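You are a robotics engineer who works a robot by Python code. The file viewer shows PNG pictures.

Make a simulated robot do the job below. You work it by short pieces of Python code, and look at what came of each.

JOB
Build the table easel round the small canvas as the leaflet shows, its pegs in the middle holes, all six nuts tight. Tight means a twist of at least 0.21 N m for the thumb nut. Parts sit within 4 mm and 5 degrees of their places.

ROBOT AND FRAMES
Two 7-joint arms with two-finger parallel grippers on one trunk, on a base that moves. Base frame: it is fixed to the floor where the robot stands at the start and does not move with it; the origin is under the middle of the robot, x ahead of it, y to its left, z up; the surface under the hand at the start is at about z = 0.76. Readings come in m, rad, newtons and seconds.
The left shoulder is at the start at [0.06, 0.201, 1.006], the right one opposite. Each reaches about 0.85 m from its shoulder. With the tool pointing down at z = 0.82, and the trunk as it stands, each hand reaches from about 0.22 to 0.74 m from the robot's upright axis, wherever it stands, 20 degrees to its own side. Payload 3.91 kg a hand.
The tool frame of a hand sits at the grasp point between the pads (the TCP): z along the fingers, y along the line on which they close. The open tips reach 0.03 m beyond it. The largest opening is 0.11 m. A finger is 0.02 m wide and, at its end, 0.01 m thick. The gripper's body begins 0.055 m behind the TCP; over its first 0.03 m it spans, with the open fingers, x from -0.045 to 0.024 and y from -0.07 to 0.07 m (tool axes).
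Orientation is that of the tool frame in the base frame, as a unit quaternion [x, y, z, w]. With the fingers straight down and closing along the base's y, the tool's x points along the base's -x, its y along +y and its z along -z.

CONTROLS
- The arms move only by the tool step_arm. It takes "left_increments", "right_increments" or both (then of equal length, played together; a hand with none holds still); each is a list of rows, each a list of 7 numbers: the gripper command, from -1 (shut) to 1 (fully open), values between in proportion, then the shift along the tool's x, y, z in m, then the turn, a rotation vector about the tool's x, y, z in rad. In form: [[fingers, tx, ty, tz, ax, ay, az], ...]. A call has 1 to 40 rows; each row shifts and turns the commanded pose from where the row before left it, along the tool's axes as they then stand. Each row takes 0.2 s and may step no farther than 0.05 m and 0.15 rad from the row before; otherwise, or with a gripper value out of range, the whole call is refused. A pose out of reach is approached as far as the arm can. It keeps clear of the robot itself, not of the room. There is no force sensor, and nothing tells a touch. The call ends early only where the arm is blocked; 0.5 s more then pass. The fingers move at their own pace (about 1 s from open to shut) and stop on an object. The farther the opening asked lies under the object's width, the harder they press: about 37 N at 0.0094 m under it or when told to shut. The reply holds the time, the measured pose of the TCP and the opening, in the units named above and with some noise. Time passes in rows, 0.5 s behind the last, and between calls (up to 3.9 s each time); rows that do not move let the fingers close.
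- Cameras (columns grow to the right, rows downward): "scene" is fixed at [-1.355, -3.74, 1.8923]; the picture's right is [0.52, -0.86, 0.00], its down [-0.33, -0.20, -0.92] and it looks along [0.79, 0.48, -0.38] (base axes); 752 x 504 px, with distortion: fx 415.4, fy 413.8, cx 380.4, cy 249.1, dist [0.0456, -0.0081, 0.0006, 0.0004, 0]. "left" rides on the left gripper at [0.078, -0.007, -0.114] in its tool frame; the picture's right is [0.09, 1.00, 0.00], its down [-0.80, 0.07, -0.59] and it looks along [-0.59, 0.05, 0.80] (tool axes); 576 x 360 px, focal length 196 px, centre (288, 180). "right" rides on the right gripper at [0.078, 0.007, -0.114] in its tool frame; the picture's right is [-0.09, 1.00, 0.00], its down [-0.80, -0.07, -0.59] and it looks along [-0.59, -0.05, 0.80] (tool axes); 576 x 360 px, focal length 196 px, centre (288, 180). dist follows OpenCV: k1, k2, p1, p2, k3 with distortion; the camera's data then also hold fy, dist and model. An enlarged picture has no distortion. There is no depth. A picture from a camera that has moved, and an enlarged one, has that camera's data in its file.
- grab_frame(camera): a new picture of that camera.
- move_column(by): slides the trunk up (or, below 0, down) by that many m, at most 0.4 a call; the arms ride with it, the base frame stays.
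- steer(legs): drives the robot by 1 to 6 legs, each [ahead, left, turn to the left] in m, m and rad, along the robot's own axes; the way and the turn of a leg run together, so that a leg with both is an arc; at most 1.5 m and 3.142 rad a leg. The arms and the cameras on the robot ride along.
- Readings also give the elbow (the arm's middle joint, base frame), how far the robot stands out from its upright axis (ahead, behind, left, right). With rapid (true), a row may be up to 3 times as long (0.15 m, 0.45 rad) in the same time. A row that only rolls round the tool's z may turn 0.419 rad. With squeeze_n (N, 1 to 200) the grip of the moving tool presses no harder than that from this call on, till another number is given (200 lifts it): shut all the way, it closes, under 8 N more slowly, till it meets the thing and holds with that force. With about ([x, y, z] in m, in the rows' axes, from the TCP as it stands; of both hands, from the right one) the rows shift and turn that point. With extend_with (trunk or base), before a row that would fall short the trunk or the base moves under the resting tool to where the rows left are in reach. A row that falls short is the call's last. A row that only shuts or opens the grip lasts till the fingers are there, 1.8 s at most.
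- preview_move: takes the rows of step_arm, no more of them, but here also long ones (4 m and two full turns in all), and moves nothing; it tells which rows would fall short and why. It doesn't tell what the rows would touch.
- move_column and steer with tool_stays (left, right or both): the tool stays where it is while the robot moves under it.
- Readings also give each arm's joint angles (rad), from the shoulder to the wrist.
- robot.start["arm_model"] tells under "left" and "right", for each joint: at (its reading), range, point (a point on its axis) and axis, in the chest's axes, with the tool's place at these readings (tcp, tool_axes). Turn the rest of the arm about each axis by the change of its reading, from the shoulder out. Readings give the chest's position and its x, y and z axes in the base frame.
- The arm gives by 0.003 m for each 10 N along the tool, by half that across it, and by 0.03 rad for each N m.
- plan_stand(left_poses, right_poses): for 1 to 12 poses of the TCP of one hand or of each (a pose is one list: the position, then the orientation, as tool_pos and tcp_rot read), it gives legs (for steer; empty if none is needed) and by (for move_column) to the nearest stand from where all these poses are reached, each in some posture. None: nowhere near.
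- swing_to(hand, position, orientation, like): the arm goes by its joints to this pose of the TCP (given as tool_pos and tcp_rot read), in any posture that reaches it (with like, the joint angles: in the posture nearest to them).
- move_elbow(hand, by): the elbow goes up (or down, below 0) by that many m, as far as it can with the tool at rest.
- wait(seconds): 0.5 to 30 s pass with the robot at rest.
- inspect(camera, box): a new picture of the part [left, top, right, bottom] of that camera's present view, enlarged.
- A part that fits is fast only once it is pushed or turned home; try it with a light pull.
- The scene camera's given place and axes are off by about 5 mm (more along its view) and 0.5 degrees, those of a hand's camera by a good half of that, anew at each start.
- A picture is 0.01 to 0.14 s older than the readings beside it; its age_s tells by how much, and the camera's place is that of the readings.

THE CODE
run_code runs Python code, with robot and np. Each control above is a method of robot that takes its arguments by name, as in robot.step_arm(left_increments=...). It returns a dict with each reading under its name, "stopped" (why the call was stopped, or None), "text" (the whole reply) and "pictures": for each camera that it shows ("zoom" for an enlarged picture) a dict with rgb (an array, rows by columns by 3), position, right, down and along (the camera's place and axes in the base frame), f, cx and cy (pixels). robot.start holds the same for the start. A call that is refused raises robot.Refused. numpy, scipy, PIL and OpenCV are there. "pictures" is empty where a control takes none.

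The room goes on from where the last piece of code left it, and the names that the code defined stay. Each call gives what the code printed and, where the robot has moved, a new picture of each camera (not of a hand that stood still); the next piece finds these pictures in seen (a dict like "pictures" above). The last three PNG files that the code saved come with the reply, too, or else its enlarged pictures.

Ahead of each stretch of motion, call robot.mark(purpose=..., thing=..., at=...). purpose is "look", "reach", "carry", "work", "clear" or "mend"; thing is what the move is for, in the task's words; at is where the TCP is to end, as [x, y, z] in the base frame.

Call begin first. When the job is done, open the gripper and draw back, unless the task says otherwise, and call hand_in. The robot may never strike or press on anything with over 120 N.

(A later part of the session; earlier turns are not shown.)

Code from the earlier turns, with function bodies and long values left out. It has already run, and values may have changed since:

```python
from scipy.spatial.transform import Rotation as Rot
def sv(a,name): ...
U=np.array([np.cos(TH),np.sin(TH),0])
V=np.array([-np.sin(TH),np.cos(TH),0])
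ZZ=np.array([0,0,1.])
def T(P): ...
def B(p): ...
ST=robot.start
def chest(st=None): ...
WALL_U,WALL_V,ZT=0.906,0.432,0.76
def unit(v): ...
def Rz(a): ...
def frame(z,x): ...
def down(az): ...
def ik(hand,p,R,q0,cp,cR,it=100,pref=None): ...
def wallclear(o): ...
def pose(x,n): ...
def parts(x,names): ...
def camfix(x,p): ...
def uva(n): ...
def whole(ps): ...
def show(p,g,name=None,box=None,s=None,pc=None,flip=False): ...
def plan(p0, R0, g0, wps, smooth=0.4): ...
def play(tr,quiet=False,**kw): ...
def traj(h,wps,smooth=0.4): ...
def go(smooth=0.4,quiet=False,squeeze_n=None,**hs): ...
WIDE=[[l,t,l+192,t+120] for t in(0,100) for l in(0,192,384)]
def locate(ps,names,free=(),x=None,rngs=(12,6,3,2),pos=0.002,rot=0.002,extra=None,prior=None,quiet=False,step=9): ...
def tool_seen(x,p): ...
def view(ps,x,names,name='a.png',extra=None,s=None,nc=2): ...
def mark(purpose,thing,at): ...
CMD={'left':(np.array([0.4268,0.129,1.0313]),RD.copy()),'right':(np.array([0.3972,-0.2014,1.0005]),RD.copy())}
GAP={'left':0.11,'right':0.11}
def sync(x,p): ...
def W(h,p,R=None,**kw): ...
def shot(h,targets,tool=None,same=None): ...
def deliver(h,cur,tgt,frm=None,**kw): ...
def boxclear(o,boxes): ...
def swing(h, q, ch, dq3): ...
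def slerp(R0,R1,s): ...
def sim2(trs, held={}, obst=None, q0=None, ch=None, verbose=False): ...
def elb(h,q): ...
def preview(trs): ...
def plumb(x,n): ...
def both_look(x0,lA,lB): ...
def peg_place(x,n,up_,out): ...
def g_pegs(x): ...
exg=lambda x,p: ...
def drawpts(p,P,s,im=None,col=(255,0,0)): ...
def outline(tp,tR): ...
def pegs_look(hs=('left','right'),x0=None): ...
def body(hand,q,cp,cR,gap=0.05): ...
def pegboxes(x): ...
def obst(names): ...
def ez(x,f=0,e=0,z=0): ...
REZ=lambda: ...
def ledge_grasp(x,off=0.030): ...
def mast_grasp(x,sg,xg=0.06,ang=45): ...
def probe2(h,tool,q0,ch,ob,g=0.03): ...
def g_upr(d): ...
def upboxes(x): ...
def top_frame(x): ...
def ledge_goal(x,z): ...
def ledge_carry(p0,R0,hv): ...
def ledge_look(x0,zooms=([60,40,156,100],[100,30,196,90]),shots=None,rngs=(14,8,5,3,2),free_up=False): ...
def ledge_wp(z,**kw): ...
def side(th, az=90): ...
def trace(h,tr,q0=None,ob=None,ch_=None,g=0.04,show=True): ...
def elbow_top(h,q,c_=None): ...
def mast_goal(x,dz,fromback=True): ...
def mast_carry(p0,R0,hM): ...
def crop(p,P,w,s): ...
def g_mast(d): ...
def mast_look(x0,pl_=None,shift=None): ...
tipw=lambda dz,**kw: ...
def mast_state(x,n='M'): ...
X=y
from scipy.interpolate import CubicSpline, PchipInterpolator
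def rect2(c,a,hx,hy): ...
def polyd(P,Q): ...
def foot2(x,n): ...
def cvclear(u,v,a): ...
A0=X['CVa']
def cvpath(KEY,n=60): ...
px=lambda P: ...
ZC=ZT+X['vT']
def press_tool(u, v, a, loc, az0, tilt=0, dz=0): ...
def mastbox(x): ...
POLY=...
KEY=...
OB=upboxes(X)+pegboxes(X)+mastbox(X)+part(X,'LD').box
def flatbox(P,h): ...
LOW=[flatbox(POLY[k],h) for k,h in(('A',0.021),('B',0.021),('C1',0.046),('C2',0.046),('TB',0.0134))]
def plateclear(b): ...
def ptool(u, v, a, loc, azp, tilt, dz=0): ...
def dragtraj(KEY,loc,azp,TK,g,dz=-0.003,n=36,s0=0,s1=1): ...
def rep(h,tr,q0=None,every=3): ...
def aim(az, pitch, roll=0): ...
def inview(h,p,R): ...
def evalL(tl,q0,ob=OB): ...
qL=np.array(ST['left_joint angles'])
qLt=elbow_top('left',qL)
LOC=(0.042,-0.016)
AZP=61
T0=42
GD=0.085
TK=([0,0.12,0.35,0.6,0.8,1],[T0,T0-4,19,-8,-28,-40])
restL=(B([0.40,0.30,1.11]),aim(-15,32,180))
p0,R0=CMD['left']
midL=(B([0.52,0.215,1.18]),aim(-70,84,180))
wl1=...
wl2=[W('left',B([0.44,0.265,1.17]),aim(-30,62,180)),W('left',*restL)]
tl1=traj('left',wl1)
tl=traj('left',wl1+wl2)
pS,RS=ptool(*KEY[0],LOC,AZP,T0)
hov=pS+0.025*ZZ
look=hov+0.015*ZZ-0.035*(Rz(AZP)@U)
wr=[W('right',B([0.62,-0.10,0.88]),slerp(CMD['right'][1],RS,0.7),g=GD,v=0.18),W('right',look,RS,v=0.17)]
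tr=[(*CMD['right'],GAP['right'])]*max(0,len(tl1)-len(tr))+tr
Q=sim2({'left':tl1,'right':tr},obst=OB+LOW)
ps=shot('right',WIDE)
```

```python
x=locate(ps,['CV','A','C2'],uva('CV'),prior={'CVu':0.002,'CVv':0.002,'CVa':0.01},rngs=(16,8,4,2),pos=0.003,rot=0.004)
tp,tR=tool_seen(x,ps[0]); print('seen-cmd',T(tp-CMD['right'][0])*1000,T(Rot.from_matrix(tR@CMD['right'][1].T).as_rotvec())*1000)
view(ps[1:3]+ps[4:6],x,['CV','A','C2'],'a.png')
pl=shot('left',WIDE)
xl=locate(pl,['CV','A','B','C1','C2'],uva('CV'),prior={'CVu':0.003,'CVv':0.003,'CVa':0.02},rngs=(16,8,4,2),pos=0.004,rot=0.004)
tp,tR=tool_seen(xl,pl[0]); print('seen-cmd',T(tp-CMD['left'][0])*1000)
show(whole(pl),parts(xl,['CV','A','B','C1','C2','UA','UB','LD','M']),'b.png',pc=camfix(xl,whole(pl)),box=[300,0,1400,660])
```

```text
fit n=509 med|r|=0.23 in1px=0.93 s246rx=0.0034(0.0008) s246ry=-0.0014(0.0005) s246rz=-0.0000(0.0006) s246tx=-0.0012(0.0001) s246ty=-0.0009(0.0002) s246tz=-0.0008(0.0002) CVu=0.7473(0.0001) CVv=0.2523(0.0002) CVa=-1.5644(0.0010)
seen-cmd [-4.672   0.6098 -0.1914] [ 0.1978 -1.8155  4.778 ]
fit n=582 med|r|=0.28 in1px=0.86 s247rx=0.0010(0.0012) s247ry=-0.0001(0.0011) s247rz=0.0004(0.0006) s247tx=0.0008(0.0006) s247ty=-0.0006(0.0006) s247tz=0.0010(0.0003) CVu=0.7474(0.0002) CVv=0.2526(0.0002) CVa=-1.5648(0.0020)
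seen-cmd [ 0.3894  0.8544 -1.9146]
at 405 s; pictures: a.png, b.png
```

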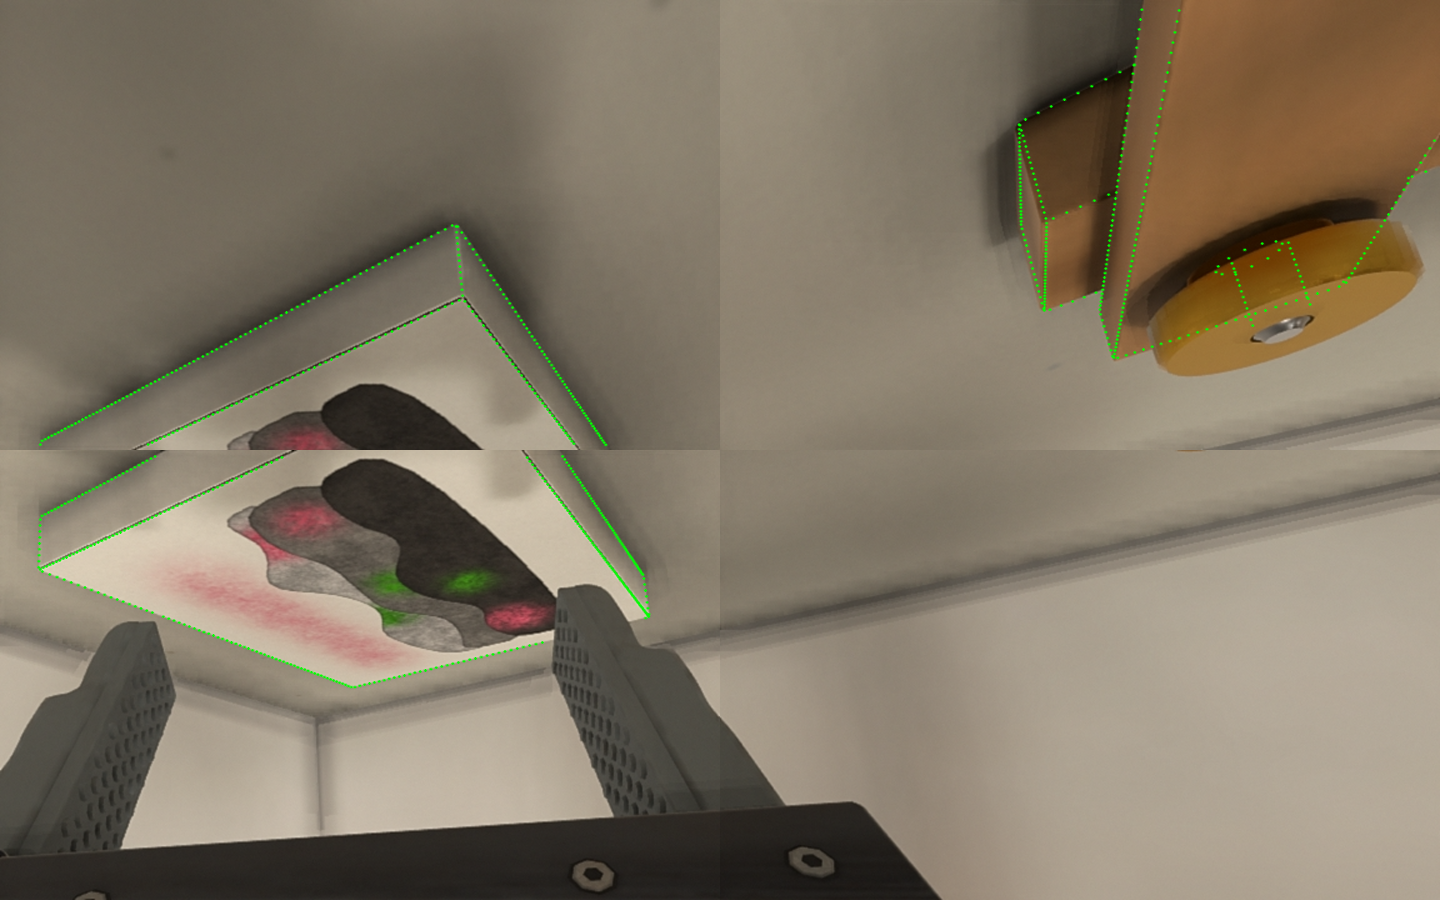

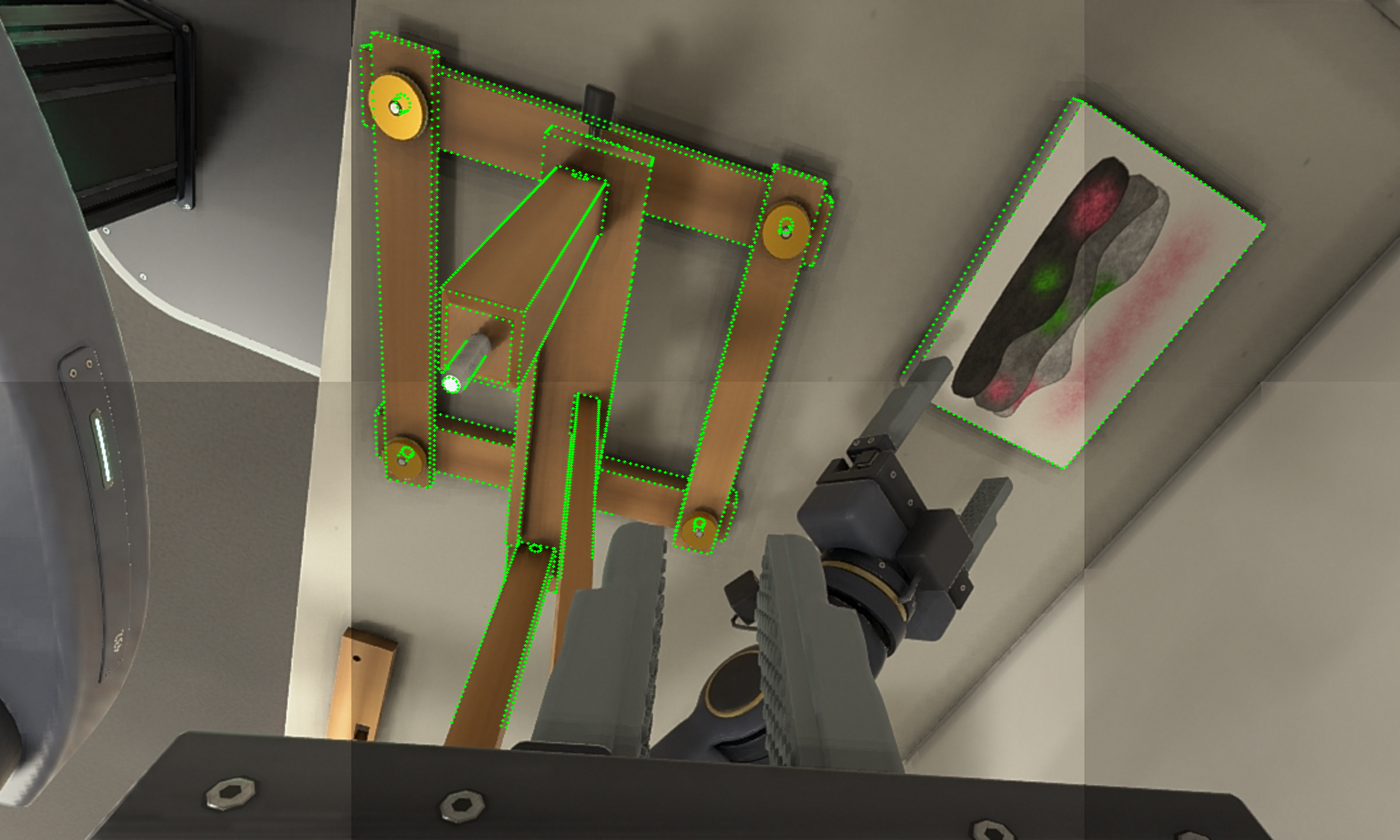

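```python
sync(x,ps[0]); sync(xl,pl[0])
pS,RS=ptool(*KEY[0],LOC,AZP,T0,-0.003)
r=go(right=[W('right',pS+0.014*ZZ,RS,v=0.12),W('right',pS,RS,v=0.04)])
print(T(ST['right_elbow']),boxclear(body('right',np.array(ST['right_joint angles']),*chest(),GD),OB))
ps=shot('right',WIDE[:3]+WIDE[4:5])
x=locate(ps,['CV','A','C2'],uva('CV'),prior={'CVu':0.002,'CVv':0.002,'CVa':0.01},rngs=(16,8,4,2),pos=0.003,rot=0.004)
tp,tR=tool_seen(x,ps[0]); print('seen-goal',T(tp-pS)*1000,T(Rot.from_matrix(tR@RS.T).as_rotvec())*1000)
view(ps,x,['CV','A','C2'],'a.png')
```

```text
right t=406.3 T [0.7224 0.1913 0.8063] err mm [-2.9  1.5  3.5] rot mrad [-0.2 -0.8  7.7] gap 0.0847 q [-0.21  1.85  0.84  0.6  -1.12  0.48 -0.35]
[ 0.4732 -0.1558  1.0725] (0.03022871297006796, 'fore/2')
fit n=364 med|r|=0.33 in1px=0.85 s248rx=0.0006(0.0009) s248ry=-0.0008(0.0007) s248rz=0.0014(0.0015) s248tx=0.0023(0.0004) s248ty=-0.0044(0.0004) s248tz=0.0038(0.0002) CVu=0.7493(0.0002) CVv=0.2499(0.0004) CVa=-1.5619(0.0016)
seen-goal [ 1.3699 -4.6075  3.9295] [0.0667 0.0902 4.3729]
at 406 s; pictures: scene, right, a.png
```

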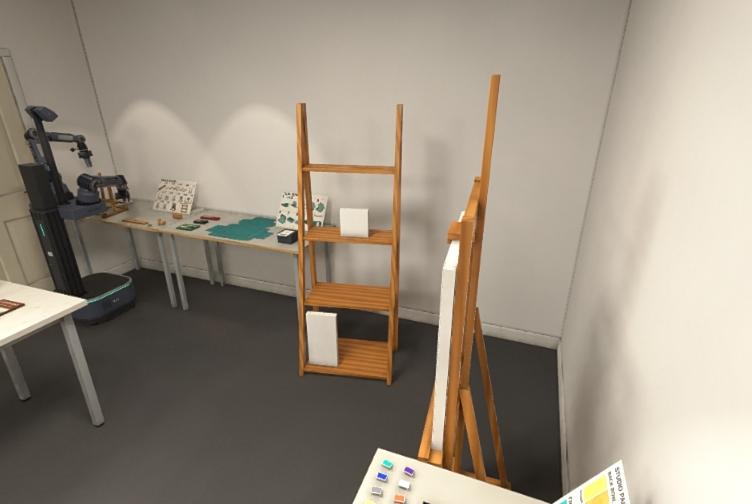

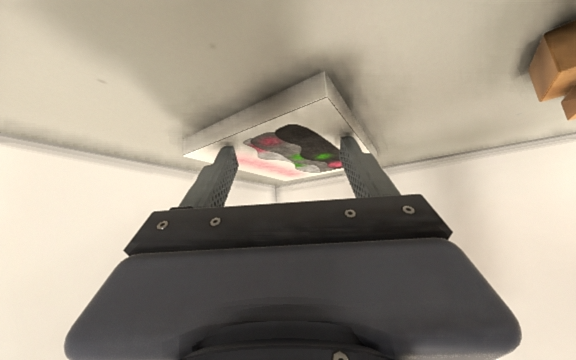

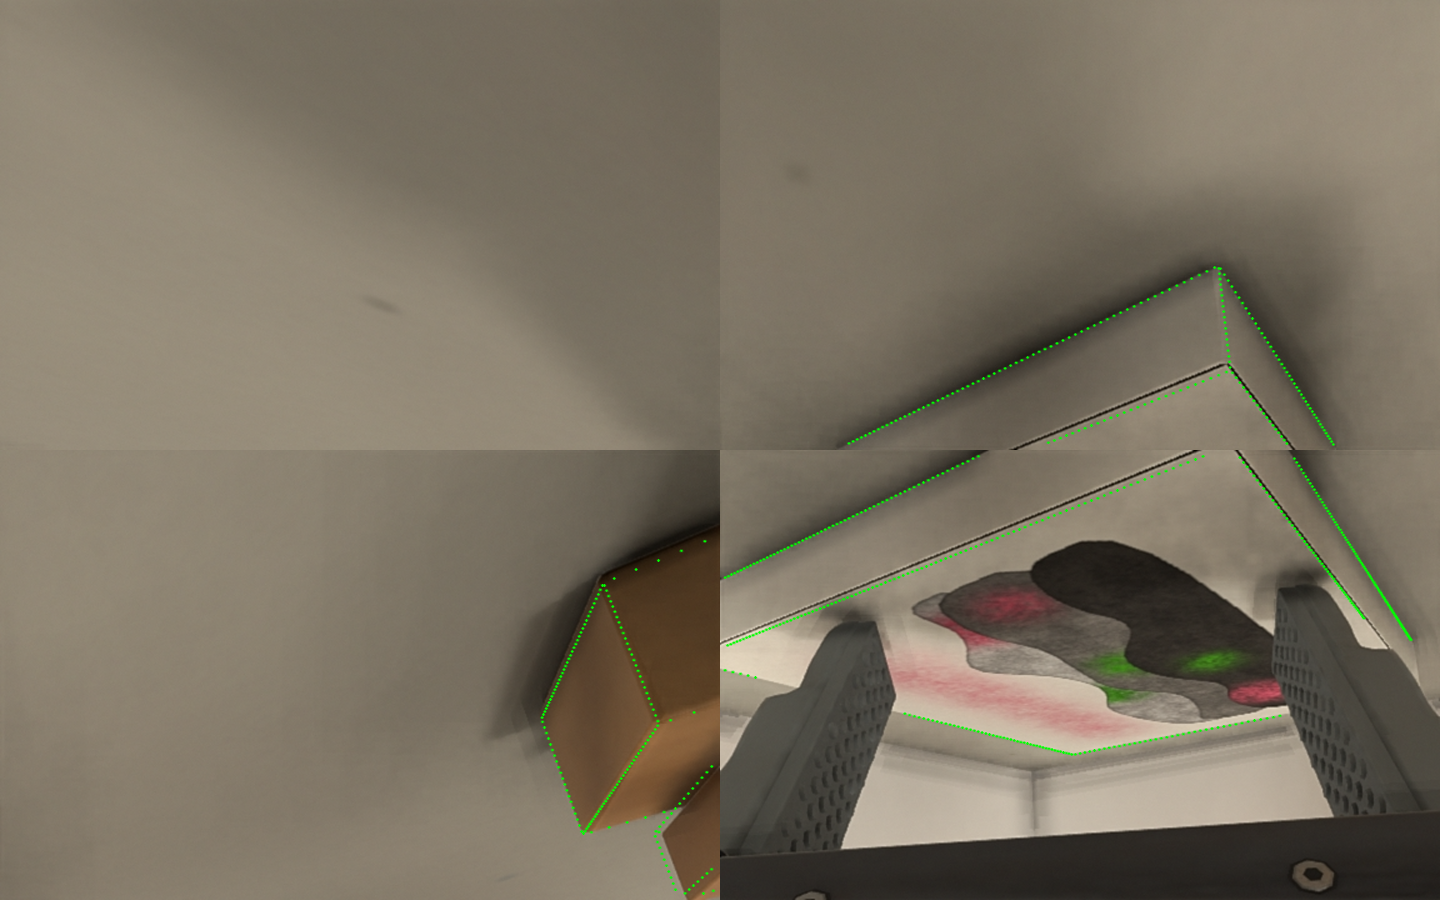

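```python
def keyf(KEY):
    s=np.r_[0,np.cumsum(np.linalg.norm(np.diff(KEY[:,:2],axis=0),axis=1))]; L=s[-1]; return CubicSpline(s/L,KEY,bc_type='natural'),L
def dragwps(s0,s1,dz,v=0.11,KEY_=None,loc=None,azp=None):
    f,L=keyf(KEY if KEY_ is None else KEY_); ft=PchipInterpolator(*TK)
    return [W('right',*ptool(*f(t),loc or LOC,azp or AZP,float(ft(t)),dz),v=v) for t in np.linspace(s0,s1,max(2,int((s1-s0)*40))+1)[1:]]
mark('carry','canvas',dragwps(0,1,-0.003)[-1]['p'])
r=go(right=dragwps(0,0.22,-0.003))
fK,_=keyf(KEY); u,v,a=fK(0.22); X.update(CVu=u,CVv=v,CVa=A0+np.radians(a)); print(u,v,a)
pl=shot('left',WIDE)
xl=locate(pl,['CV','A','B','C1','C2'],uva('CV'),rngs=(24,16,8,4,2),pos=0.002,rot=0.002)
show(whole(pl),parts(xl,['CV','A','B','C1','C2']),'b.png',pc=camfix(xl,whole(pl)),box=[300,0,1500,660])
```

```text
right t=408.5 T [0.7057 0.0591 0.8087] err mm [-2.7  1.4  3.7] rot mrad [-3.3 -2.   6.4] gap 0.0847 q [-0.09  1.52  0.47  1.1  -1.26  0.43  0.28]
0.7400168050880105 0.1084475891771761 -13.019290532270125
fit n=593 med|r|=0.30 in1px=0.87 s249rx=-0.0001(0.0008) s249ry=-0.0004(0.0008) s249rz=-0.0011(0.0005) s249tx=-0.0004(0.0004) s249ty=-0.0005(0.0004) s249tz=-0.0004(0.0003) CVu=0.7386(0.0002) CVv=0.1176(0.0002) CVa=-1.7169(0.0023)
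at 408 s; pictures: scene, right, b.png
```

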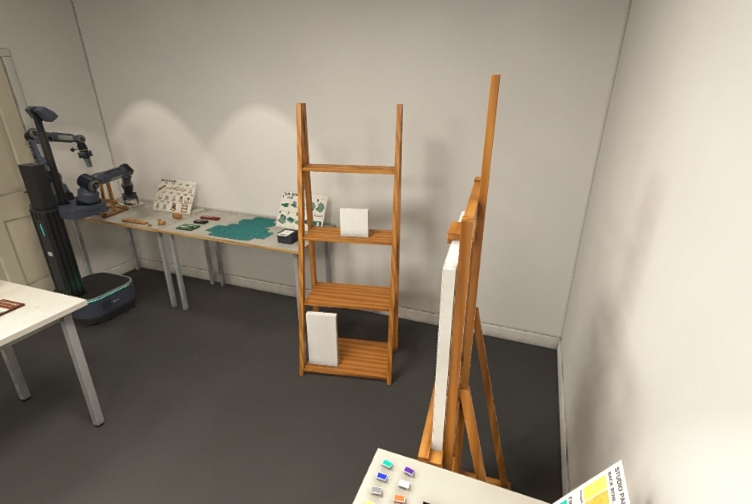

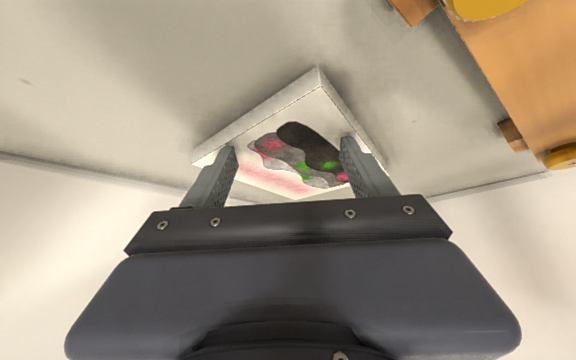

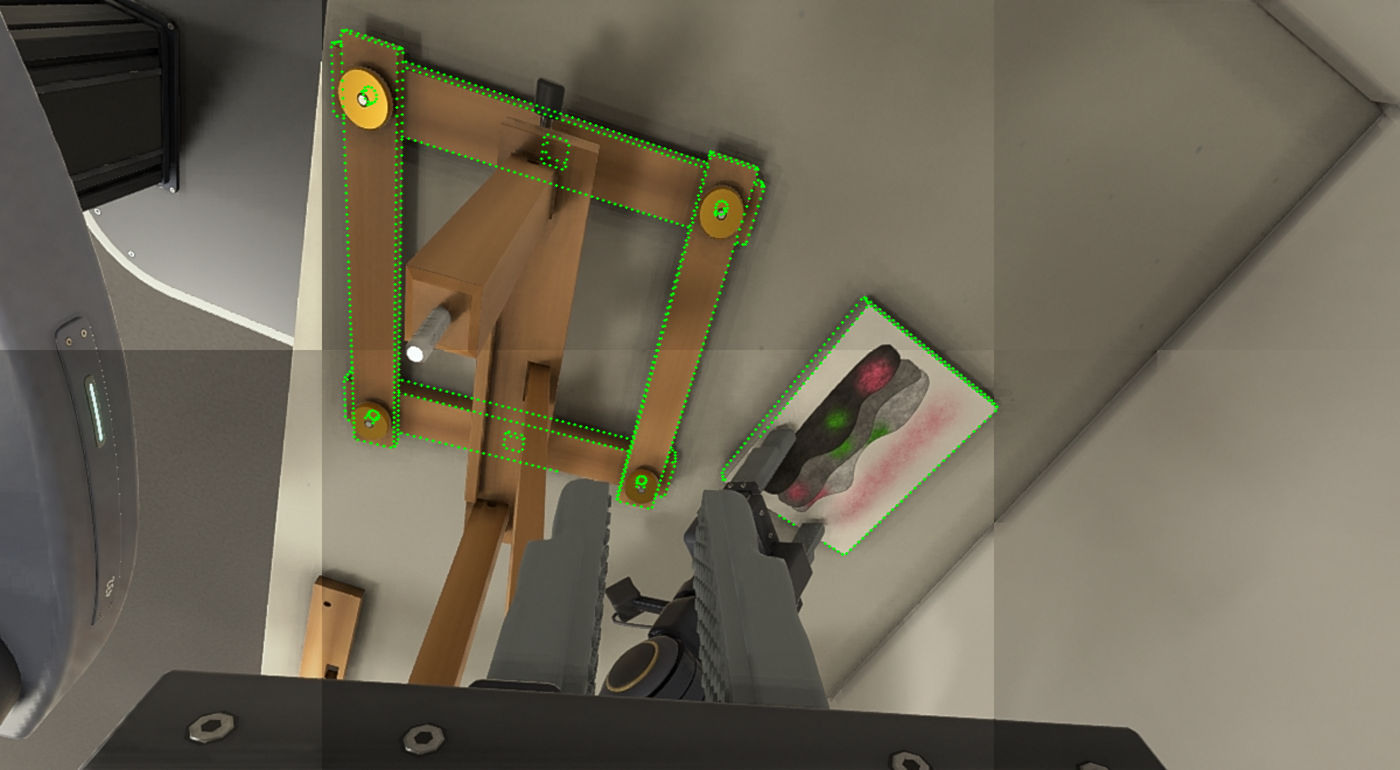

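```python
ps=shot('right',WIDE)
x=dict(X); x.update({k:xl[k] for k in uva('CV')})
x=locate(ps,['CV','A','B','C2'],uva('CV'),x=x,prior={'CVu':0.002,'CVv':0.002,'CVa':0.01},rngs=(16,8,4,2),pos=0.003,rot=0.004)
tp,tR=tool_seen(x,ps[0]); print('seen-cmd',T(tp-CMD['right'][0])*1000,T(Rot.from_matrix(tR@CMD['right'][1].T).as_rotvec())*1000)
def tips_on(x,tp,tR,g):
    c,Rc=pose(x,'CV'); return [(Rc.T@(tp+tR@np.array([xx,sg*(g/2+0.004),0.0305])-c)).round(4) for sg in(1,-1) for xx in(0.0085,)]
print(tips_on(x,tp,tR,GD))
x0=dict(X); x0.update(CVu=KEY[0,0],CVv=KEY[0,1],CVa=A0); print(tips_on(x0,*ptool(*KEY[0],LOC,AZP,T0),GD))
show(whole(ps),parts(x,['CV','A','B','C2']),'a.png',pc=camfix(x,whole(ps)),box=[400,0,1728,660])
z=robot.inspect(camera='right',box=[190,110,286,170])['pictures']['zoom']['rgb']; z2=robot.inspect(camera='right',box=[305,105,401,165])['pictures']['zoom']['rgb']
sv(np.hstack([z,z2])[::-1,::-1].copy(),'b.png')
```

```text
fit n=609 med|r|=0.26 in1px=0.90 s250rx=-0.0055(0.0010) s250ry=0.0011(0.0007) s250rz=0.0000(0.0002) s250tx=0.0004(0.0003) s250ty=0.0002(0.0006) s250tz=0.0049(0.0002) CVu=0.7392(0.0001) CVv=0.1158(0.0006) CVa=-1.7160(0.0006)
seen-cmd [-4.3269  0.4322  4.0409] [-8.428   0.1006  6.437 ]
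[array([ 0.0295, -0.0604,  0.0182]), array([0.081 , 0.017 , 0.0187])]
[array([ 0.0266, -0.0607,  0.0173]), array([0.0722, 0.0204, 0.0173])]
at 408 s; pictures: a.png, b.png
```

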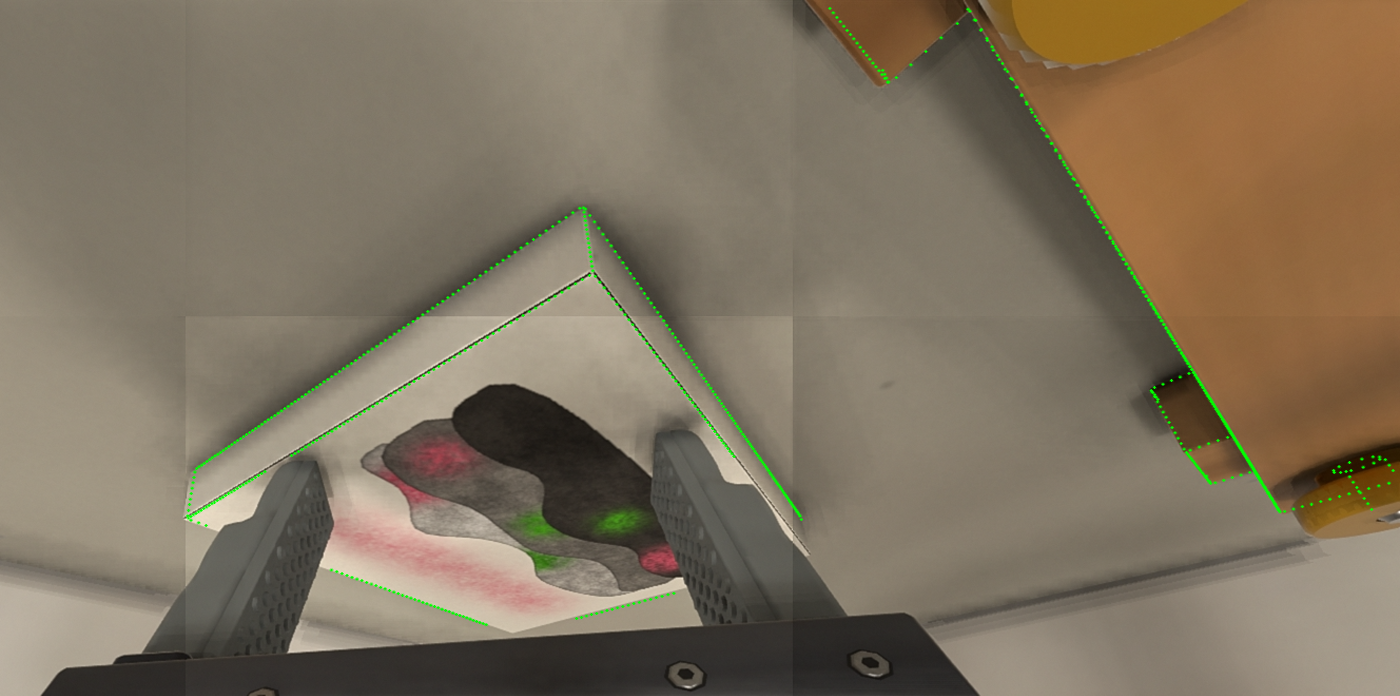

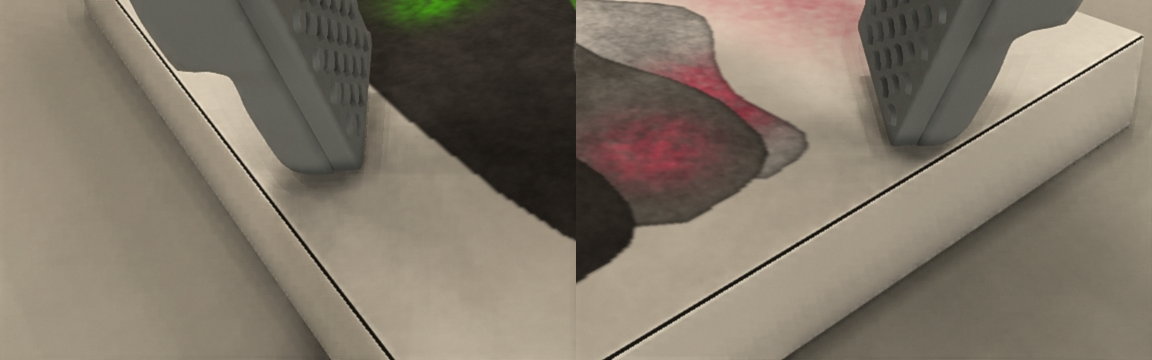

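```python
X.update({k:x[k] for k in uva('CV')}); X['CVv']=0.1166
from scipy.optimize import minimize
def pushpath(z,c=0.109,ds=0.005):
    u,v,a=z[:3]; P=[(u,v,a,0,0)]; s=0
    while u>0.36 and s<0.7:
        de=np.interp(s,[0,0.1,0.2,0.3,0.45],z[3:8]); yc=np.interp(s,[0,0.1,0.2,0.3,0.45],z[8:13])
        k=(yc+0.084*np.tan(np.radians(de)))*np.cos(np.radians(de))/c**2; hd=A0+np.radians(a+de)
        f=min(1,(u-0.36)/max(1e-6,-ds*np.cos(hd))+1e-6) if np.cos(hd)<0 else 1
        u+=f*ds*np.cos(hd); v+=f*ds*np.sin(hd); a-=f*np.degrees(k*ds); s+=f*ds; P.append((u,v,a,de,yc))
    return np.array(P)
def cl(u,v,a,names): 
    P=rect2((u,v),A0+np.radians(a),X['vW']/2,X['vH']/2); return min(polyd(P,POLY[n]) for n in names)
def cost(z,a0=-15,v0=0.0):
    z=np.r_[z[0],v0,a0,z[1:6]*100,z[6:11]]; P=pushpath(z)
    c1=np.array([cl(*p[:3],('B','C1','C2')) for p in P[::3]]); c2=np.array([cl(*p[:3],('leaf','TB')) for p in P[::3]])
    return (np.maximum(0.024-c1,0)**2).sum()+(np.maximum(0.024-c2,0)**2).sum()+30*(P[-1,1]+0.122)**2+1e-4*(P[-1,2]+108)**2+20*(np.maximum(abs(z[8:13])-0.05,0)**2).sum()+1e-4*(np.maximum(abs(z[3:8])-18,0)**2).sum()+1e-7*(np.diff(z[3:8])**2).sum()
SOL={}
for v0 in(0.015,0.0,-0.015):
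    o=minimize(cost,np.r_[0.715,0.1,0.1,0.1,0.05,0.05,0.05,0.05,0.05,0.02,0.0],args=(-15,v0),method='L-BFGS-B',options=dict(maxiter=25,eps=1e-4))
    z=np.r_[o.x[0],v0,-15,o.x[1:6]*100,o.x[6:11]]; P=pushpath(z); SOL[v0]=P
    print(v0,round(o.fun,5),z.round(3)); print([(round(float(c[0]),3),c[1]) for c in (cvclear(p[0],p[1],A0+np.radians(p[2])) for p in P[::6])],P[-1].round(3))
```

```text
0.015 0.00223 [  0.706   0.015 -15.     16.279  12.08    9.283  -2.014   1.265   0.052   0.052   0.046   0.004   0.035]
[(0.014, 'B'), (0.019, 'B'), (0.026, 'B'), (0.021, 'leaf'), (0.023, 'leaf'), (0.017, 'leaf'), (0.005, 'leaf'), (0.014, 'leaf'), (0.051, 'leaf'), (0.042, 'TB'), (0.018, 'TB'), (0.018, 'TB'), (0.02, 'TB'), (0.019, 'C1'), (0.017, 'C1')] [   0.36    -0.122 -107.746    1.046    0.033]
0.0 0.00382 [  0.701   0.    -15.     13.993   7.026   6.326  -0.339   3.703   0.055   0.054   0.054   0.023  -0.008]
[(0.013, 'B'), (0.02, 'B'), (0.018, 'leaf'), (0.018, 'leaf'), (0.019, 'leaf'), (0.014, 'leaf'), (0.001, 'leaf'), (0.026, 'leaf'), (0.062, 'TB'), (0.025, 'TB'), (0.014, 'TB'), (0.017, 'TB'), (0.017, 'C1'), (0.016, 'C1'), (0.014, 'TB')] [   0.36    -0.123 -107.481    3.029   -0.003]
-0.015 0.00648 [  0.684  -0.015 -15.     15.763  10.799   6.733  -4.811   1.398   0.054   0.054   0.052   0.035  -0.027]
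[(0.001, 'B'), (0.012, 'B'), (0.014, 'leaf'), (0.017, 'leaf'), (0.013, 'leaf'), (0.002, 'leaf'), (0.005, 'leaf'), (0.041, 'leaf'), (0.046, 'TB'), (0.009, 'TB'), (0.007, 'TB'), (0.011, 'TB'), (0.013, 'TB'), (0.014, 'TB'), (0.015, 'C1')] [   0.36    -0.121 -107.598    0.157   -0.015]
at 408 s; pictures: none, as the robot has not moved
```

```python
def cost(z,a0=-14,v0=0.0):
    z=np.r_[z[0],v0,a0,z[1:6]*100,z[6:11]]; P=pushpath(z)
    c1=np.array([cl(*p[:3],('B','C1','C2')) for p in P[::2]]); c2=np.array([cl(*p[:3],('leaf',)) for p in P[::2]]); c3=np.array([cl(*p[:3],('TB',)) for p in P[::2]])
    return (np.maximum(0.019-c1,0)**2).sum()+3*(np.maximum(0.027-c2,0)**2).sum()+(np.maximum(0.019-c3,0)**2).sum()+30*(P[-1,1]+0.121)**2+1e-4*(P[-1,2]+108)**2+20*(np.maximum(abs(z[8:13])-0.052,0)**2).sum()+1e-4*(np.maximum(abs(z[3:8])-20,0)**2).sum()+1e-7*(np.diff(z[3:8])**2).sum()
for v0 in(0.045,0.03):
    o=minimize(cost,np.r_[0.708,0.16,0.12,0.09,0.0,0.0,0.052,0.052,0.046,0.01,0.02],args=(-14,v0),method='L-BFGS-B',options=dict(maxiter=25,eps=1e-4))
    z=np.r_[o.x[0],v0,-14,o.x[1:6]*100,o.x[6:11]]; P=pushpath(z); SOL[v0]=P
    print(v0,round(o.fun,5),z.round(3)); print([(round(float(c[0]),3),c[1]) for c in (cvclear(p[0],p[1],A0+np.radians(p[2])) for p in P[::4])],P[-1].round(3))
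def pushtool(u,v,a,tilt,yo=0.0,gapx=0.0,h=0.004):
    # both fingers against the canvas's left (trailing) edge, leaning over it by tilt, tips h above the table
    ang=A0+np.radians(a); d=np.cos(ang)*U+np.sin(ang)*V; n=np.cross(ZZ,d); t=np.radians(tilt)
    R=frame(-np.cos(t)*ZZ-np.sin(t)*d,np.cos(t)*d-np.sin(t)*ZZ)
    edge=B([u,v,ZC])-d*(X['vW']/2+gapx)+n*yo; L=(ZC-ZT-h)/np.cos(t)
    return edge-R@np.array([0.0105,0,0.031-L]),R
for v0 in(0.045,0.03):
    P=SOL[v0]; n=len(P); tl_=np.interp(np.arange(n)/n,[0,0.15,0.6,0.9,1],[36,33,12,2,2])
    tr=[(*pushtool(*p[:3],t),0.11) for p,t in zip(P,tl_)][::2]
    p,R=CMD['right']; pre=plan(p,R,GD,[dict(p=tr[0][0],R=tr[0][1])]); q=trace('right',pre,show=False)[-1]
    rep('right',tr,q,every=5)
```

```text
0.045 0.00017 [  0.716   0.045 -14.     17.091   9.419   4.871   0.324   0.167   0.05    0.054   0.025   0.024   0.036]
[(0.017, 'B'), (0.017, 'B'), (0.018, 'B'), (0.019, 'B'), (0.02, 'B'), (0.022, 'C2'), (0.023, 'C2'), (0.026, 'C2'), (0.029, 'C2'), (0.032, 'C2'), (0.031, 'leaf'), (0.025, 'leaf'), (0.029, 'leaf'), (0.048, 'leaf'), (0.053, 'C2'), (0.036, 'TB'), (0.018, 'TB'), (0.016, 'TB'), (0.019, 'TB'), (0.021, 'TB'), (0.02, 'C1'), (0.017, 'C1'), (0.016, 'C1')] [   0.36    -0.121 -107.765    0.167    0.036]
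0.03 0.00018 [  0.715   0.03  -14.     17.822   1.458  -0.073   0.035  -0.05    0.052   0.053   0.042   0.028   0.033]
[(0.021, 'B'), (0.022, 'B'), (0.023, 'B'), (0.025, 'B'), (0.026, 'B'), (0.027, 'C2'), (0.028, 'C2'), (0.029, 'C2'), (0.032, 'C2'), (0.033, 'leaf'), (0.029, 'leaf'), (0.025, 'leaf'), (0.037, 'leaf'), (0.052, 'C2'), (0.047, 'TB'), (0.025, 'TB'), (0.014, 'TB'), (0.017, 'TB'), (0.019, 'TB'), (0.02, 'TB'), (0.018, 'C1'), (0.017, 'C1'), (0.015, 'C1')] [   0.36    -0.121 -107.901   -0.044    0.033]
0 [0.736 0.127 0.795] e0.000 dq0.00 [-0.13  1.88  1.02  0.44 -0.99  0.81 -0.93] ob 0.075 fore/2 low 0.069 fing/3 pl 0.152 elbow/0 lf 0.147 z 0.061 cam
5 [0.754 0.068 0.796] e0.000 dq0.11 [ 0.    1.74  0.81  0.73 -1.11  0.62 -0.42] ob 0.110 fore/2 low 0.076 cam/3 pl 0.178 elbow/0 lf 0.117 z 0.066 cam
10 [0.751 0.009 0.796] e0.000 dq0.11 [ 0.02  1.58  0.55  0.95 -1.23  0.51  0.13] ob 0.119 wrist/2 low 0.070 hous/3 pl 0.211 elbow/0 lf 0.103 z 0.076 cam
15 [ 0.729 -0.042  0.797] e0.000 dq0.07 [-0.01  1.44  0.37  1.14 -1.29  0.5   0.57] ob 0.106 wrist/2 low 0.062 hous/3 pl 0.241 elbow/0 lf 0.064 z 0.082 hous
20 [ 0.693 -0.08   0.797] e0.000 dq0.04 [-0.02  1.35  0.27  1.31 -1.31  0.51  0.83] ob 0.092 cam/5 low 0.049 fing/3 pl 0.262 elbow/0 lf 0.035 z 0.087 hous
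25 [ 0.651 -0.107  0.797] e0.000 dq0.03 [-0.02  1.27  0.22  1.46 -1.29  0.53  1.  ] ob 0.084 cam/5 low 0.046 fing/3 pl 0.238 cam/0 lf 0.024 z 0.091 hous
30 [ 0.604 -0.126  0.796] e0.000 dq0.04 [-0.03  1.21  0.18  1.61 -1.29  0.53  1.16] ob 0.070 hous/5 low 0.054 fing/3 pl 0.198 cam/0 lf 0.070 z 0.094 hous
35 [ 0.556 -0.138  0.796] e0.000 dq0.04 [-0.05  1.16  0.13  1.75 -1.31  0.49  1.35] ob 0.051 fing/5 low 0.066 fing/1 pl 0.156 cam/0 lf 0.127 z 0.096 hous
40 [ 0.506 -0.146  0.796] e0.000 dq0.04 [-0.09  1.13  0.08  1.89 -1.33  0.44  1.56] ob 0.042 fing/5 low 0.067 fing/1 pl 0.115 cam/0 lf 0.177 z 0.095 box
45 [ 0.455 -0.149  0.795] e0.000 dq0.12 [-0.21  1.12 -0.05  2.05 -1.54  0.32  2.02] ob 0.049 fing/5 low 0.029 fing/4 pl 0.068 cam/0 lf 0.218 z 0.094 box
0 [0.735 0.112 0.795] e0.000 dq0.00 [-0.07  1.85  1.    0.52 -1.    0.79 -0.91] ob 0.090 fore/2 low 0.066 fing/3 pl 0.157 elbow/0 lf 0.133 z 0.061 cam
5 [0.752 0.053 0.796] e0.000 dq0.10 [ 0.04  1.71  0.79  0.78 -1.12  0.61 -0.41] ob 0.121 fore/2 low 0.072 hous/3 pl 0.181 elbow/0 lf 0.105 z 0.066 cam
10 [ 0.744 -0.002  0.796] e0.000 dq0.10 [ 0.05  1.55  0.55  1.01 -1.23  0.5   0.1 ] ob 0.118 wrist/2 low 0.063 hous/3 pl 0.213 elbow/0 lf 0.093 z 0.077 cam
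15 [ 0.718 -0.047  0.797] e0.000 dq0.07 [ 0.02  1.42  0.37  1.19 -1.29  0.48  0.52] ob 0.104 wrist/2 low 0.054 fing/3 pl 0.243 elbow/0 lf 0.061 z 0.083 hous
20 [ 0.683 -0.085  0.797] e0.000 dq0.05 [-0.01  1.32  0.26  1.35 -1.31  0.49  0.81] ob 0.094 cam/5 low 0.043 fing/3 pl 0.265 fore/0 lf 0.032 z 0.087 hous
25 [ 0.641 -0.112  0.797] e0.000 dq0.04 [-0.03  1.25  0.2   1.5  -1.3   0.51  1.02] ob 0.081 hous/7 low 0.048 fing/3 pl 0.229 cam/0 lf 0.029 z 0.091 hous
30 [ 0.594 -0.131  0.796] e0.000 dq0.04 [-0.04  1.19  0.15  1.65 -1.29  0.5   1.21] ob 0.066 hous/5 low 0.059 fing/3 pl 0.188 cam/0 lf 0.082 z 0.094 hous
35 [ 0.545 -0.143  0.796] e0.000 dq0.04 [-0.07  1.15  0.1   1.79 -1.31  0.47  1.41] ob 0.049 fing/5 low 0.069 fing/1 pl 0.147 cam/0 lf 0.140 z 0.096 hous
40 [ 0.495 -0.149  0.795] e0.000 dq0.05 [-0.11  1.12  0.05  1.92 -1.34  0.41  1.62] ob 0.043 fing/5 low 0.069 fing/1 pl 0.106 cam/0 lf 0.185 z 0.094 box
44 [ 0.454 -0.15   0.795] e0.000 dq0.12 [-0.23  1.12 -0.07  2.05 -1.53  0.3   2.02] ob 0.049 fing/5 low 0.028 fing/4 pl 0.068 cam/0 lf 0.219 z 0.094 box
at 408 s; pictures: none, as the robot has not moved
```

```python
P=SOL[0.03]; xt=dict(X); xt.update(CVu=P[0,0],CVv=P[0,1]-0.002,CVa=A0+np.radians(P[0,2]-1))
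w=deliver('right',pose(X,'CV'),pose(xt,'CV'),v=0.1)
dh=unit(np.cross(w['R'][:,1],ZZ)); Qb=Rot.from_rotvec(dh*0.005).as_matrix()
if (Qb@w['R'])[2,1]<w['R'][2,1]: Qb=Qb.T
w['R']=Qb@w['R']
pH,RH=pushtool(*P[0,:3],36,gapx=0.012,h=0.006)
t1=traj('right',[w]); t2=plan(*t1[-1],[dict(p=t1[-1][0]+0.012*ZZ,v=0.08),W('right',pH+0.021*ZZ,RH,g=0.11,v=0.16)])
qs=rep('right',t1+t2,every=3); preview({'right':t1+t2})
r=play({'right':t1+t2})
X.update(CVu=P[0,0],CVv=P[0,1],CVa=A0+np.radians(P[0,2]))
ps=shot('right',WIDE); pl=shot('left',WIDE)
x=locate(ps+pl,['CV','A','B','C1','C2'],uva('CV'),rngs=(24,16,8,4,2),pos=0.003,rot=0.003)
print(np.degrees(x['CVa']-A0)); tp,tR=tool_seen(x,ps[0]); print('seen-cmd',T(tp-CMD['right'][0])*1000,T(Rot.from_matrix(tR@CMD['right'][1].T).as_rotvec())*1000)
show(whole(ps),parts(x,['CV','A','B','C2']),'a.png',pc=camfix(x,whole(ps)),box=[0,0,1728,660])
show(whole(pl),parts(x,['CV','A','B','C1','C2']),'b.png',pc=camfix(x,whole(pl)),box=[300,0,1500,660])
```

```text
0 [0.707 0.053 0.805] e0.000 dq0.01 [-0.07  1.52  0.46  1.11 -1.27  0.41  0.29] ob 0.070 wrist/2 low 0.046 hous/3 pl 0.232 elbow/0 lf 0.153 z 0.082 cam
3 [0.69  0.007 0.805] e0.000 dq0.09 [-0.06  1.4   0.3   1.3  -1.37  0.28  0.53] ob 0.065 wrist/2 low 0.033 fing/3 pl 0.255 elbow/0 lf 0.120 z 0.082 cam
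6 [ 0.678 -0.027  0.805] e0.000 dq0.05 [-0.1   1.32  0.15  1.41 -1.5   0.15  0.79] ob 0.067 hous/7 low 0.022 fing/1 pl 0.256 fore/0 lf 0.097 z 0.082 cam
9 [0.693 0.007 0.817] e0.000 dq0.30 [ 0.03  1.4   0.43  1.29 -1.29  0.33  0.27] ob 0.076 wrist/2 low 0.038 fing/3 pl 0.245 elbow/0 lf 0.117 z 0.092 cam
12 [0.73  0.092 0.818] e0.000 dq0.27 [ 0.    1.72  0.87  0.78 -1.07  0.69 -0.59] ob 0.104 fore/2 low 0.066 fing/3 pl 0.182 elbow/0 lf 0.134 z 0.086 cam
14 [0.742 0.121 0.818] e0.000 dq0.10 [-0.12  1.83  1.01  0.47 -0.99  0.84 -0.9 ] ob 0.083 fore/2 low 0.080 fing/3 pl 0.162 elbow/0 lf 0.144 z 0.084 cam
every row is in reach
right t=412.0 T [0.7391 0.1244 0.8188] err mm [-3.3  3.   0.4] rot mrad [-6.2  2.8  3.7] gap 0.1092 q [-0.12  1.81  0.97  0.51 -0.96  0.82 -0.87]
fit n=1125 med|r|=0.34 in1px=0.81 s251rx=0.0017(0.0007) s251ry=-0.0018(0.0005) s251rz=0.0000(0.0007) s251tx=0.0000(0.0002) s251ty=0.0006(0.0002) s251tz=0.0001(0.0001) s252rx=0.0000(0.0011) s252ry=-0.0005(0.0011) s252rz=-0.0013(0.0006) s252tx=-0.0003(0.0006) s252ty=-0.0004(0.0006) s252tz=-0.0003(0.0003) CVu=0.7188(0.0001) CVv=0.0326(0.0002) CVa=-1.8163(0.0011)
-14.398409832563114
seen-cmd [-4.4545  1.2372  0.1089] [-4.7618  0.7364  3.7011]
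at 412 s; pictures: scene, right, a.png, b.png
```

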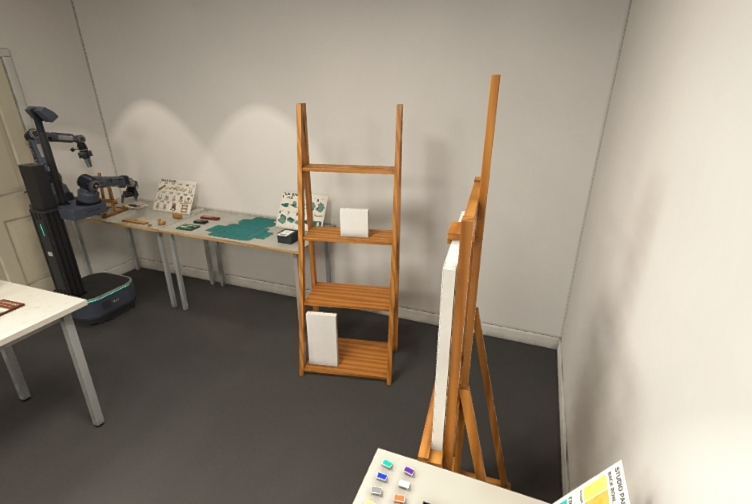

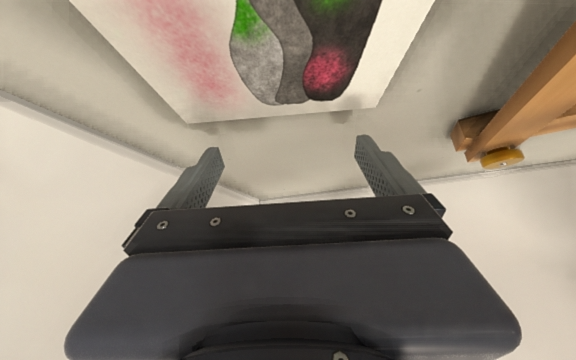

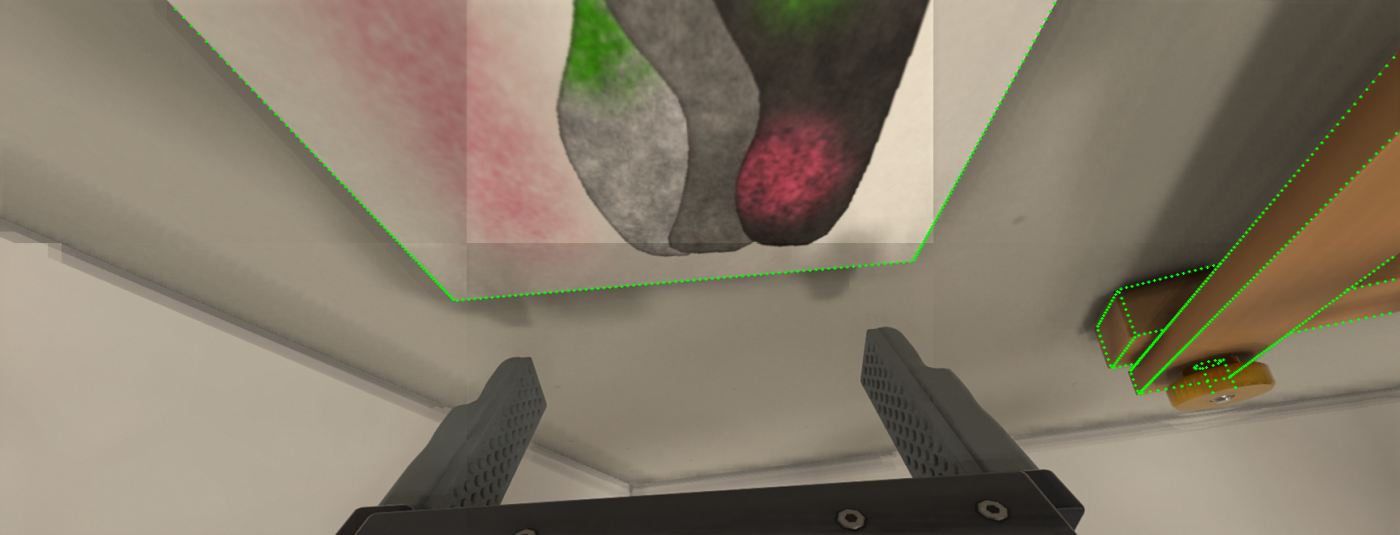

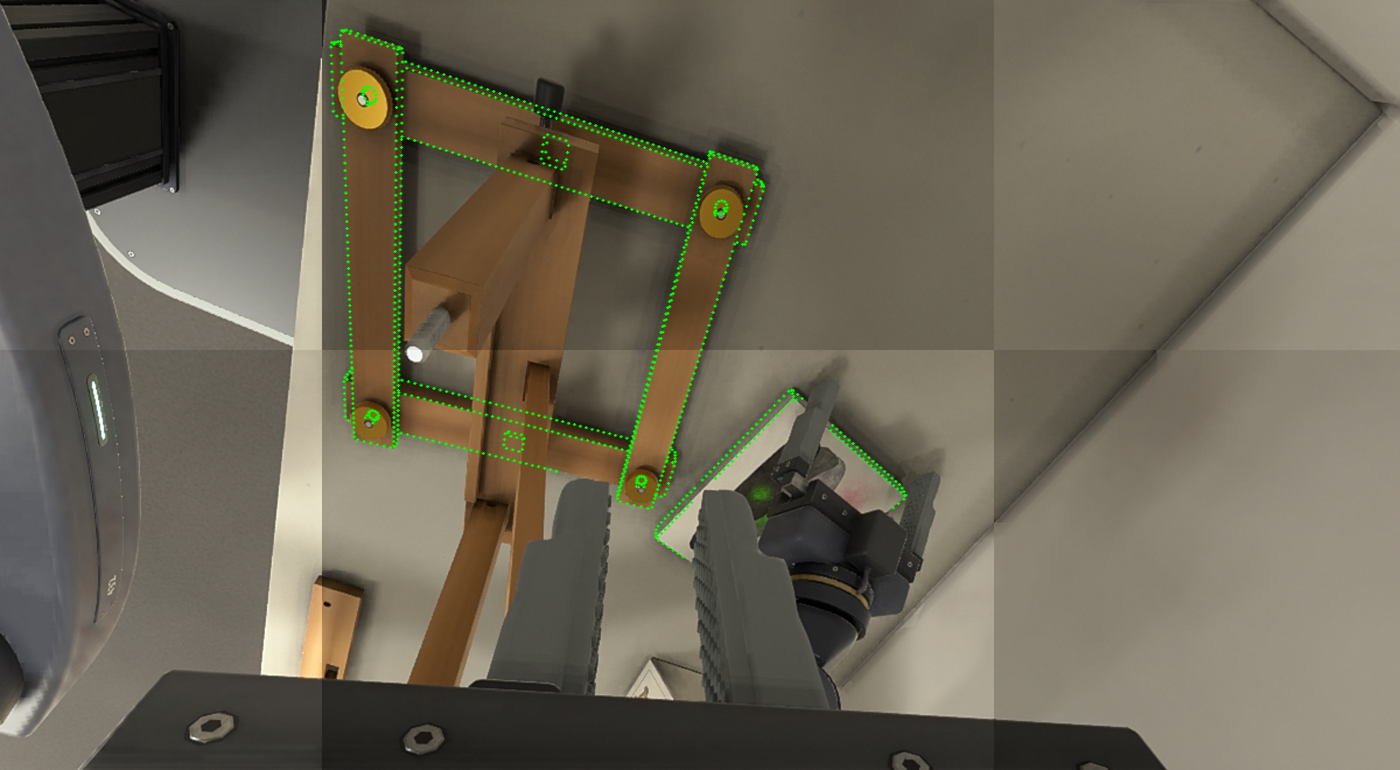

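```python
sync(x,ps[0]); X.update({k:x[k] for k in uva('CV')})
def solve(start,z0,aend=-108,vend=-0.121):
    def cost(z):
        P=pushpath(np.r_[start,z[:5]*100,z[5:]]); z=np.r_[z[:5]*100,z[5:]]
        c1=np.array([cl(*p[:3],('B','C1','C2')) for p in P[::2]]); c2=np.array([cl(*p[:3],('leaf',)) for p in P[::2]]); c3=np.array([cl(*p[:3],('TB',)) for p in P[::2]])
        return (np.maximum(0.018-c1,0)**2).sum()+3*(np.maximum(0.027-c2,0)**2).sum()+(np.maximum(0.018-c3,0)**2).sum()+30*(P[-1,1]-vend)**2+1e-4*(P[-1,2]-aend)**2+20*(np.maximum(abs(z[5:])-0.052,0)**2).sum()+1e-4*(np.maximum(abs(z[:5])-20,0)**2).sum()+1e-7*(np.diff(z[:5])**2).sum()
    o=minimize(cost,z0,method='L-BFGS-B',options=dict(maxiter=25,eps=1e-4)); P=pushpath(np.r_[start,o.x[:5]*100,o.x[5:]])
    print(round(o.fun,5),o.x.round(3)); print([(round(float(c[0]),3),c[1]) for c in (cvclear(p[0],p[1],A0+np.radians(p[2])) for p in P[::4])],P[-1].round(3)); return P
P=solve([X['CVu'],X['CVv'],np.degrees(X['CVa']-A0)],np.r_[0.178,0.015,0,0,0,0.052,0.053,0.042,0.028,0.033])
TILT=lambda a:float(np.interp(-a,[14,28,72,100,110],[36,33,14,3,2]))
i1=int(np.argmax(P[:,2]<-56)); print(i1,P[i1])
wp=[W('right',*pushtool(*P[0,:3],36,gapx=0.008,h=0.006),v=0.08)]+[W('right',*pushtool(*p[:3],TILT(p[2]),h=0.006),v=0.11) for p in P[:i1+1:2]]
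i1=len(P[:i1+1:2])*2-2
tr=traj('right',wp); qs=rep('right',tr,every=4)
mark('carry','canvas',pushtool(*P[-1,:3],2)[0])
r=play({'right':tr})
X.update(CVu=P[i1,0],CVv=P[i1,1],CVa=A0+np.radians(P[i1,2])); print(P[i1])
ps=shot('right',WIDE); pl=shot('left',WIDE)
x=locate(ps+pl,['CV','A','B','C1','C2'],uva('CV'),rngs=(24,16,8,4,2),pos=0.002,rot=0.003)
print(np.degrees(x['CVa']-A0)); tp,tR=tool_seen(x,ps[0]); print('seen-cmd',T(tp-CMD['right'][0])*1000,T(Rot.from_matrix(tR@CMD['right'][1].T).as_rotvec())*1000)
show(whole(ps),parts(x,['CV','A','B','C2']),'a.png',pc=camfix(x,whole(ps)),box=[0,0,1728,660])
```

```text
0.0001 [0.178 0.015 0.    0.    0.    0.052 0.052 0.041 0.028 0.034]
[(0.023, 'B'), (0.024, 'B'), (0.025, 'B'), (0.026, 'B'), (0.027, 'B'), (0.027, 'leaf'), (0.028, 'C2'), (0.029, 'C2'), (0.031, 'C2'), (0.034, 'C2'), (0.031, 'leaf'), (0.025, 'leaf'), (0.034, 'leaf'), (0.051, 'C2'), (0.051, 'TB'), (0.029, 'TB'), (0.014, 'TB'), (0.017, 'TB'), (0.019, 'TB'), (0.02, 'TB'), (0.019, 'C1'), (0.017, 'C1'), (0.015, 'C1')] [   0.36    -0.121 -107.873    0.018    0.033]
29 [  0.6518  -0.088  -57.0116   0.9009   0.0475]
0 [0.743 0.121 0.815] e0.000 dq0.05 [-0.12  1.83  0.99  0.47 -0.95  0.83 -0.91] ob 0.083 fore/2 low 0.079 fing/3 pl 0.162 elbow/0 lf 0.143 z 0.080 cam
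4 [0.757 0.073 0.798] e0.000 dq0.16 [-0.02  1.76  0.85  0.64 -1.03  0.7  -0.61] ob 0.111 fore/2 low 0.081 hous/3 pl 0.173 elbow/0 lf 0.113 z 0.069 cam
8 [ 0.75  -0.002  0.798] e0.000 dq0.16 [ 0.02  1.57  0.57  0.91 -1.15  0.63  0.03] ob 0.130 fore/2 low 0.074 hous/3 pl 0.211 elbow/0 lf 0.096 z 0.084 hous
11 [ 0.732 -0.037  0.799] e0.000 dq0.03 [ 0.02  1.48  0.46  1.05 -1.18  0.62  0.3 ] ob 0.121 cam/7 low 0.067 fing/3 pl 0.230 elbow/0 lf 0.071 z 0.087 hous
right t=414.7 T [ 0.7288 -0.0353  0.7994] err mm [-3.3  1.6  0.8] rot mrad [-7.5  4.4  6.3] gap 0.1092 q [ 0.03  1.48  0.5   1.07 -1.24  0.65  0.32]
[  0.6558  -0.0851 -55.8334   0.9756   0.0481]
fit n=748 med|r|=0.31 in1px=0.80 s253rx=0.0005(0.0010) s253ry=0.0028(0.0012) s253rz=0.0002(0.0010) s253tx=-0.0018(0.0002) s253ty=0.0025(0.0002) s253tz=-0.0027(0.0001) s254rx=-0.0001(0.0010) s254ry=-0.0000(0.0010) s254rz=-0.0011(0.0006) s254tx=0.0001(0.0006) s254ty=-0.0005(0.0005) s254tz=-0.0004(0.0003) CVu=0.6489(0.0001) CVv=-0.0802(0.0001) CVa=-2.5391(0.0015)
-55.81335876989784
seen-cmd [-5.9634  4.0911 -2.779 ] [-6.534   7.0794  6.5988]
at 415 s; pictures: scene, right, a.png
```

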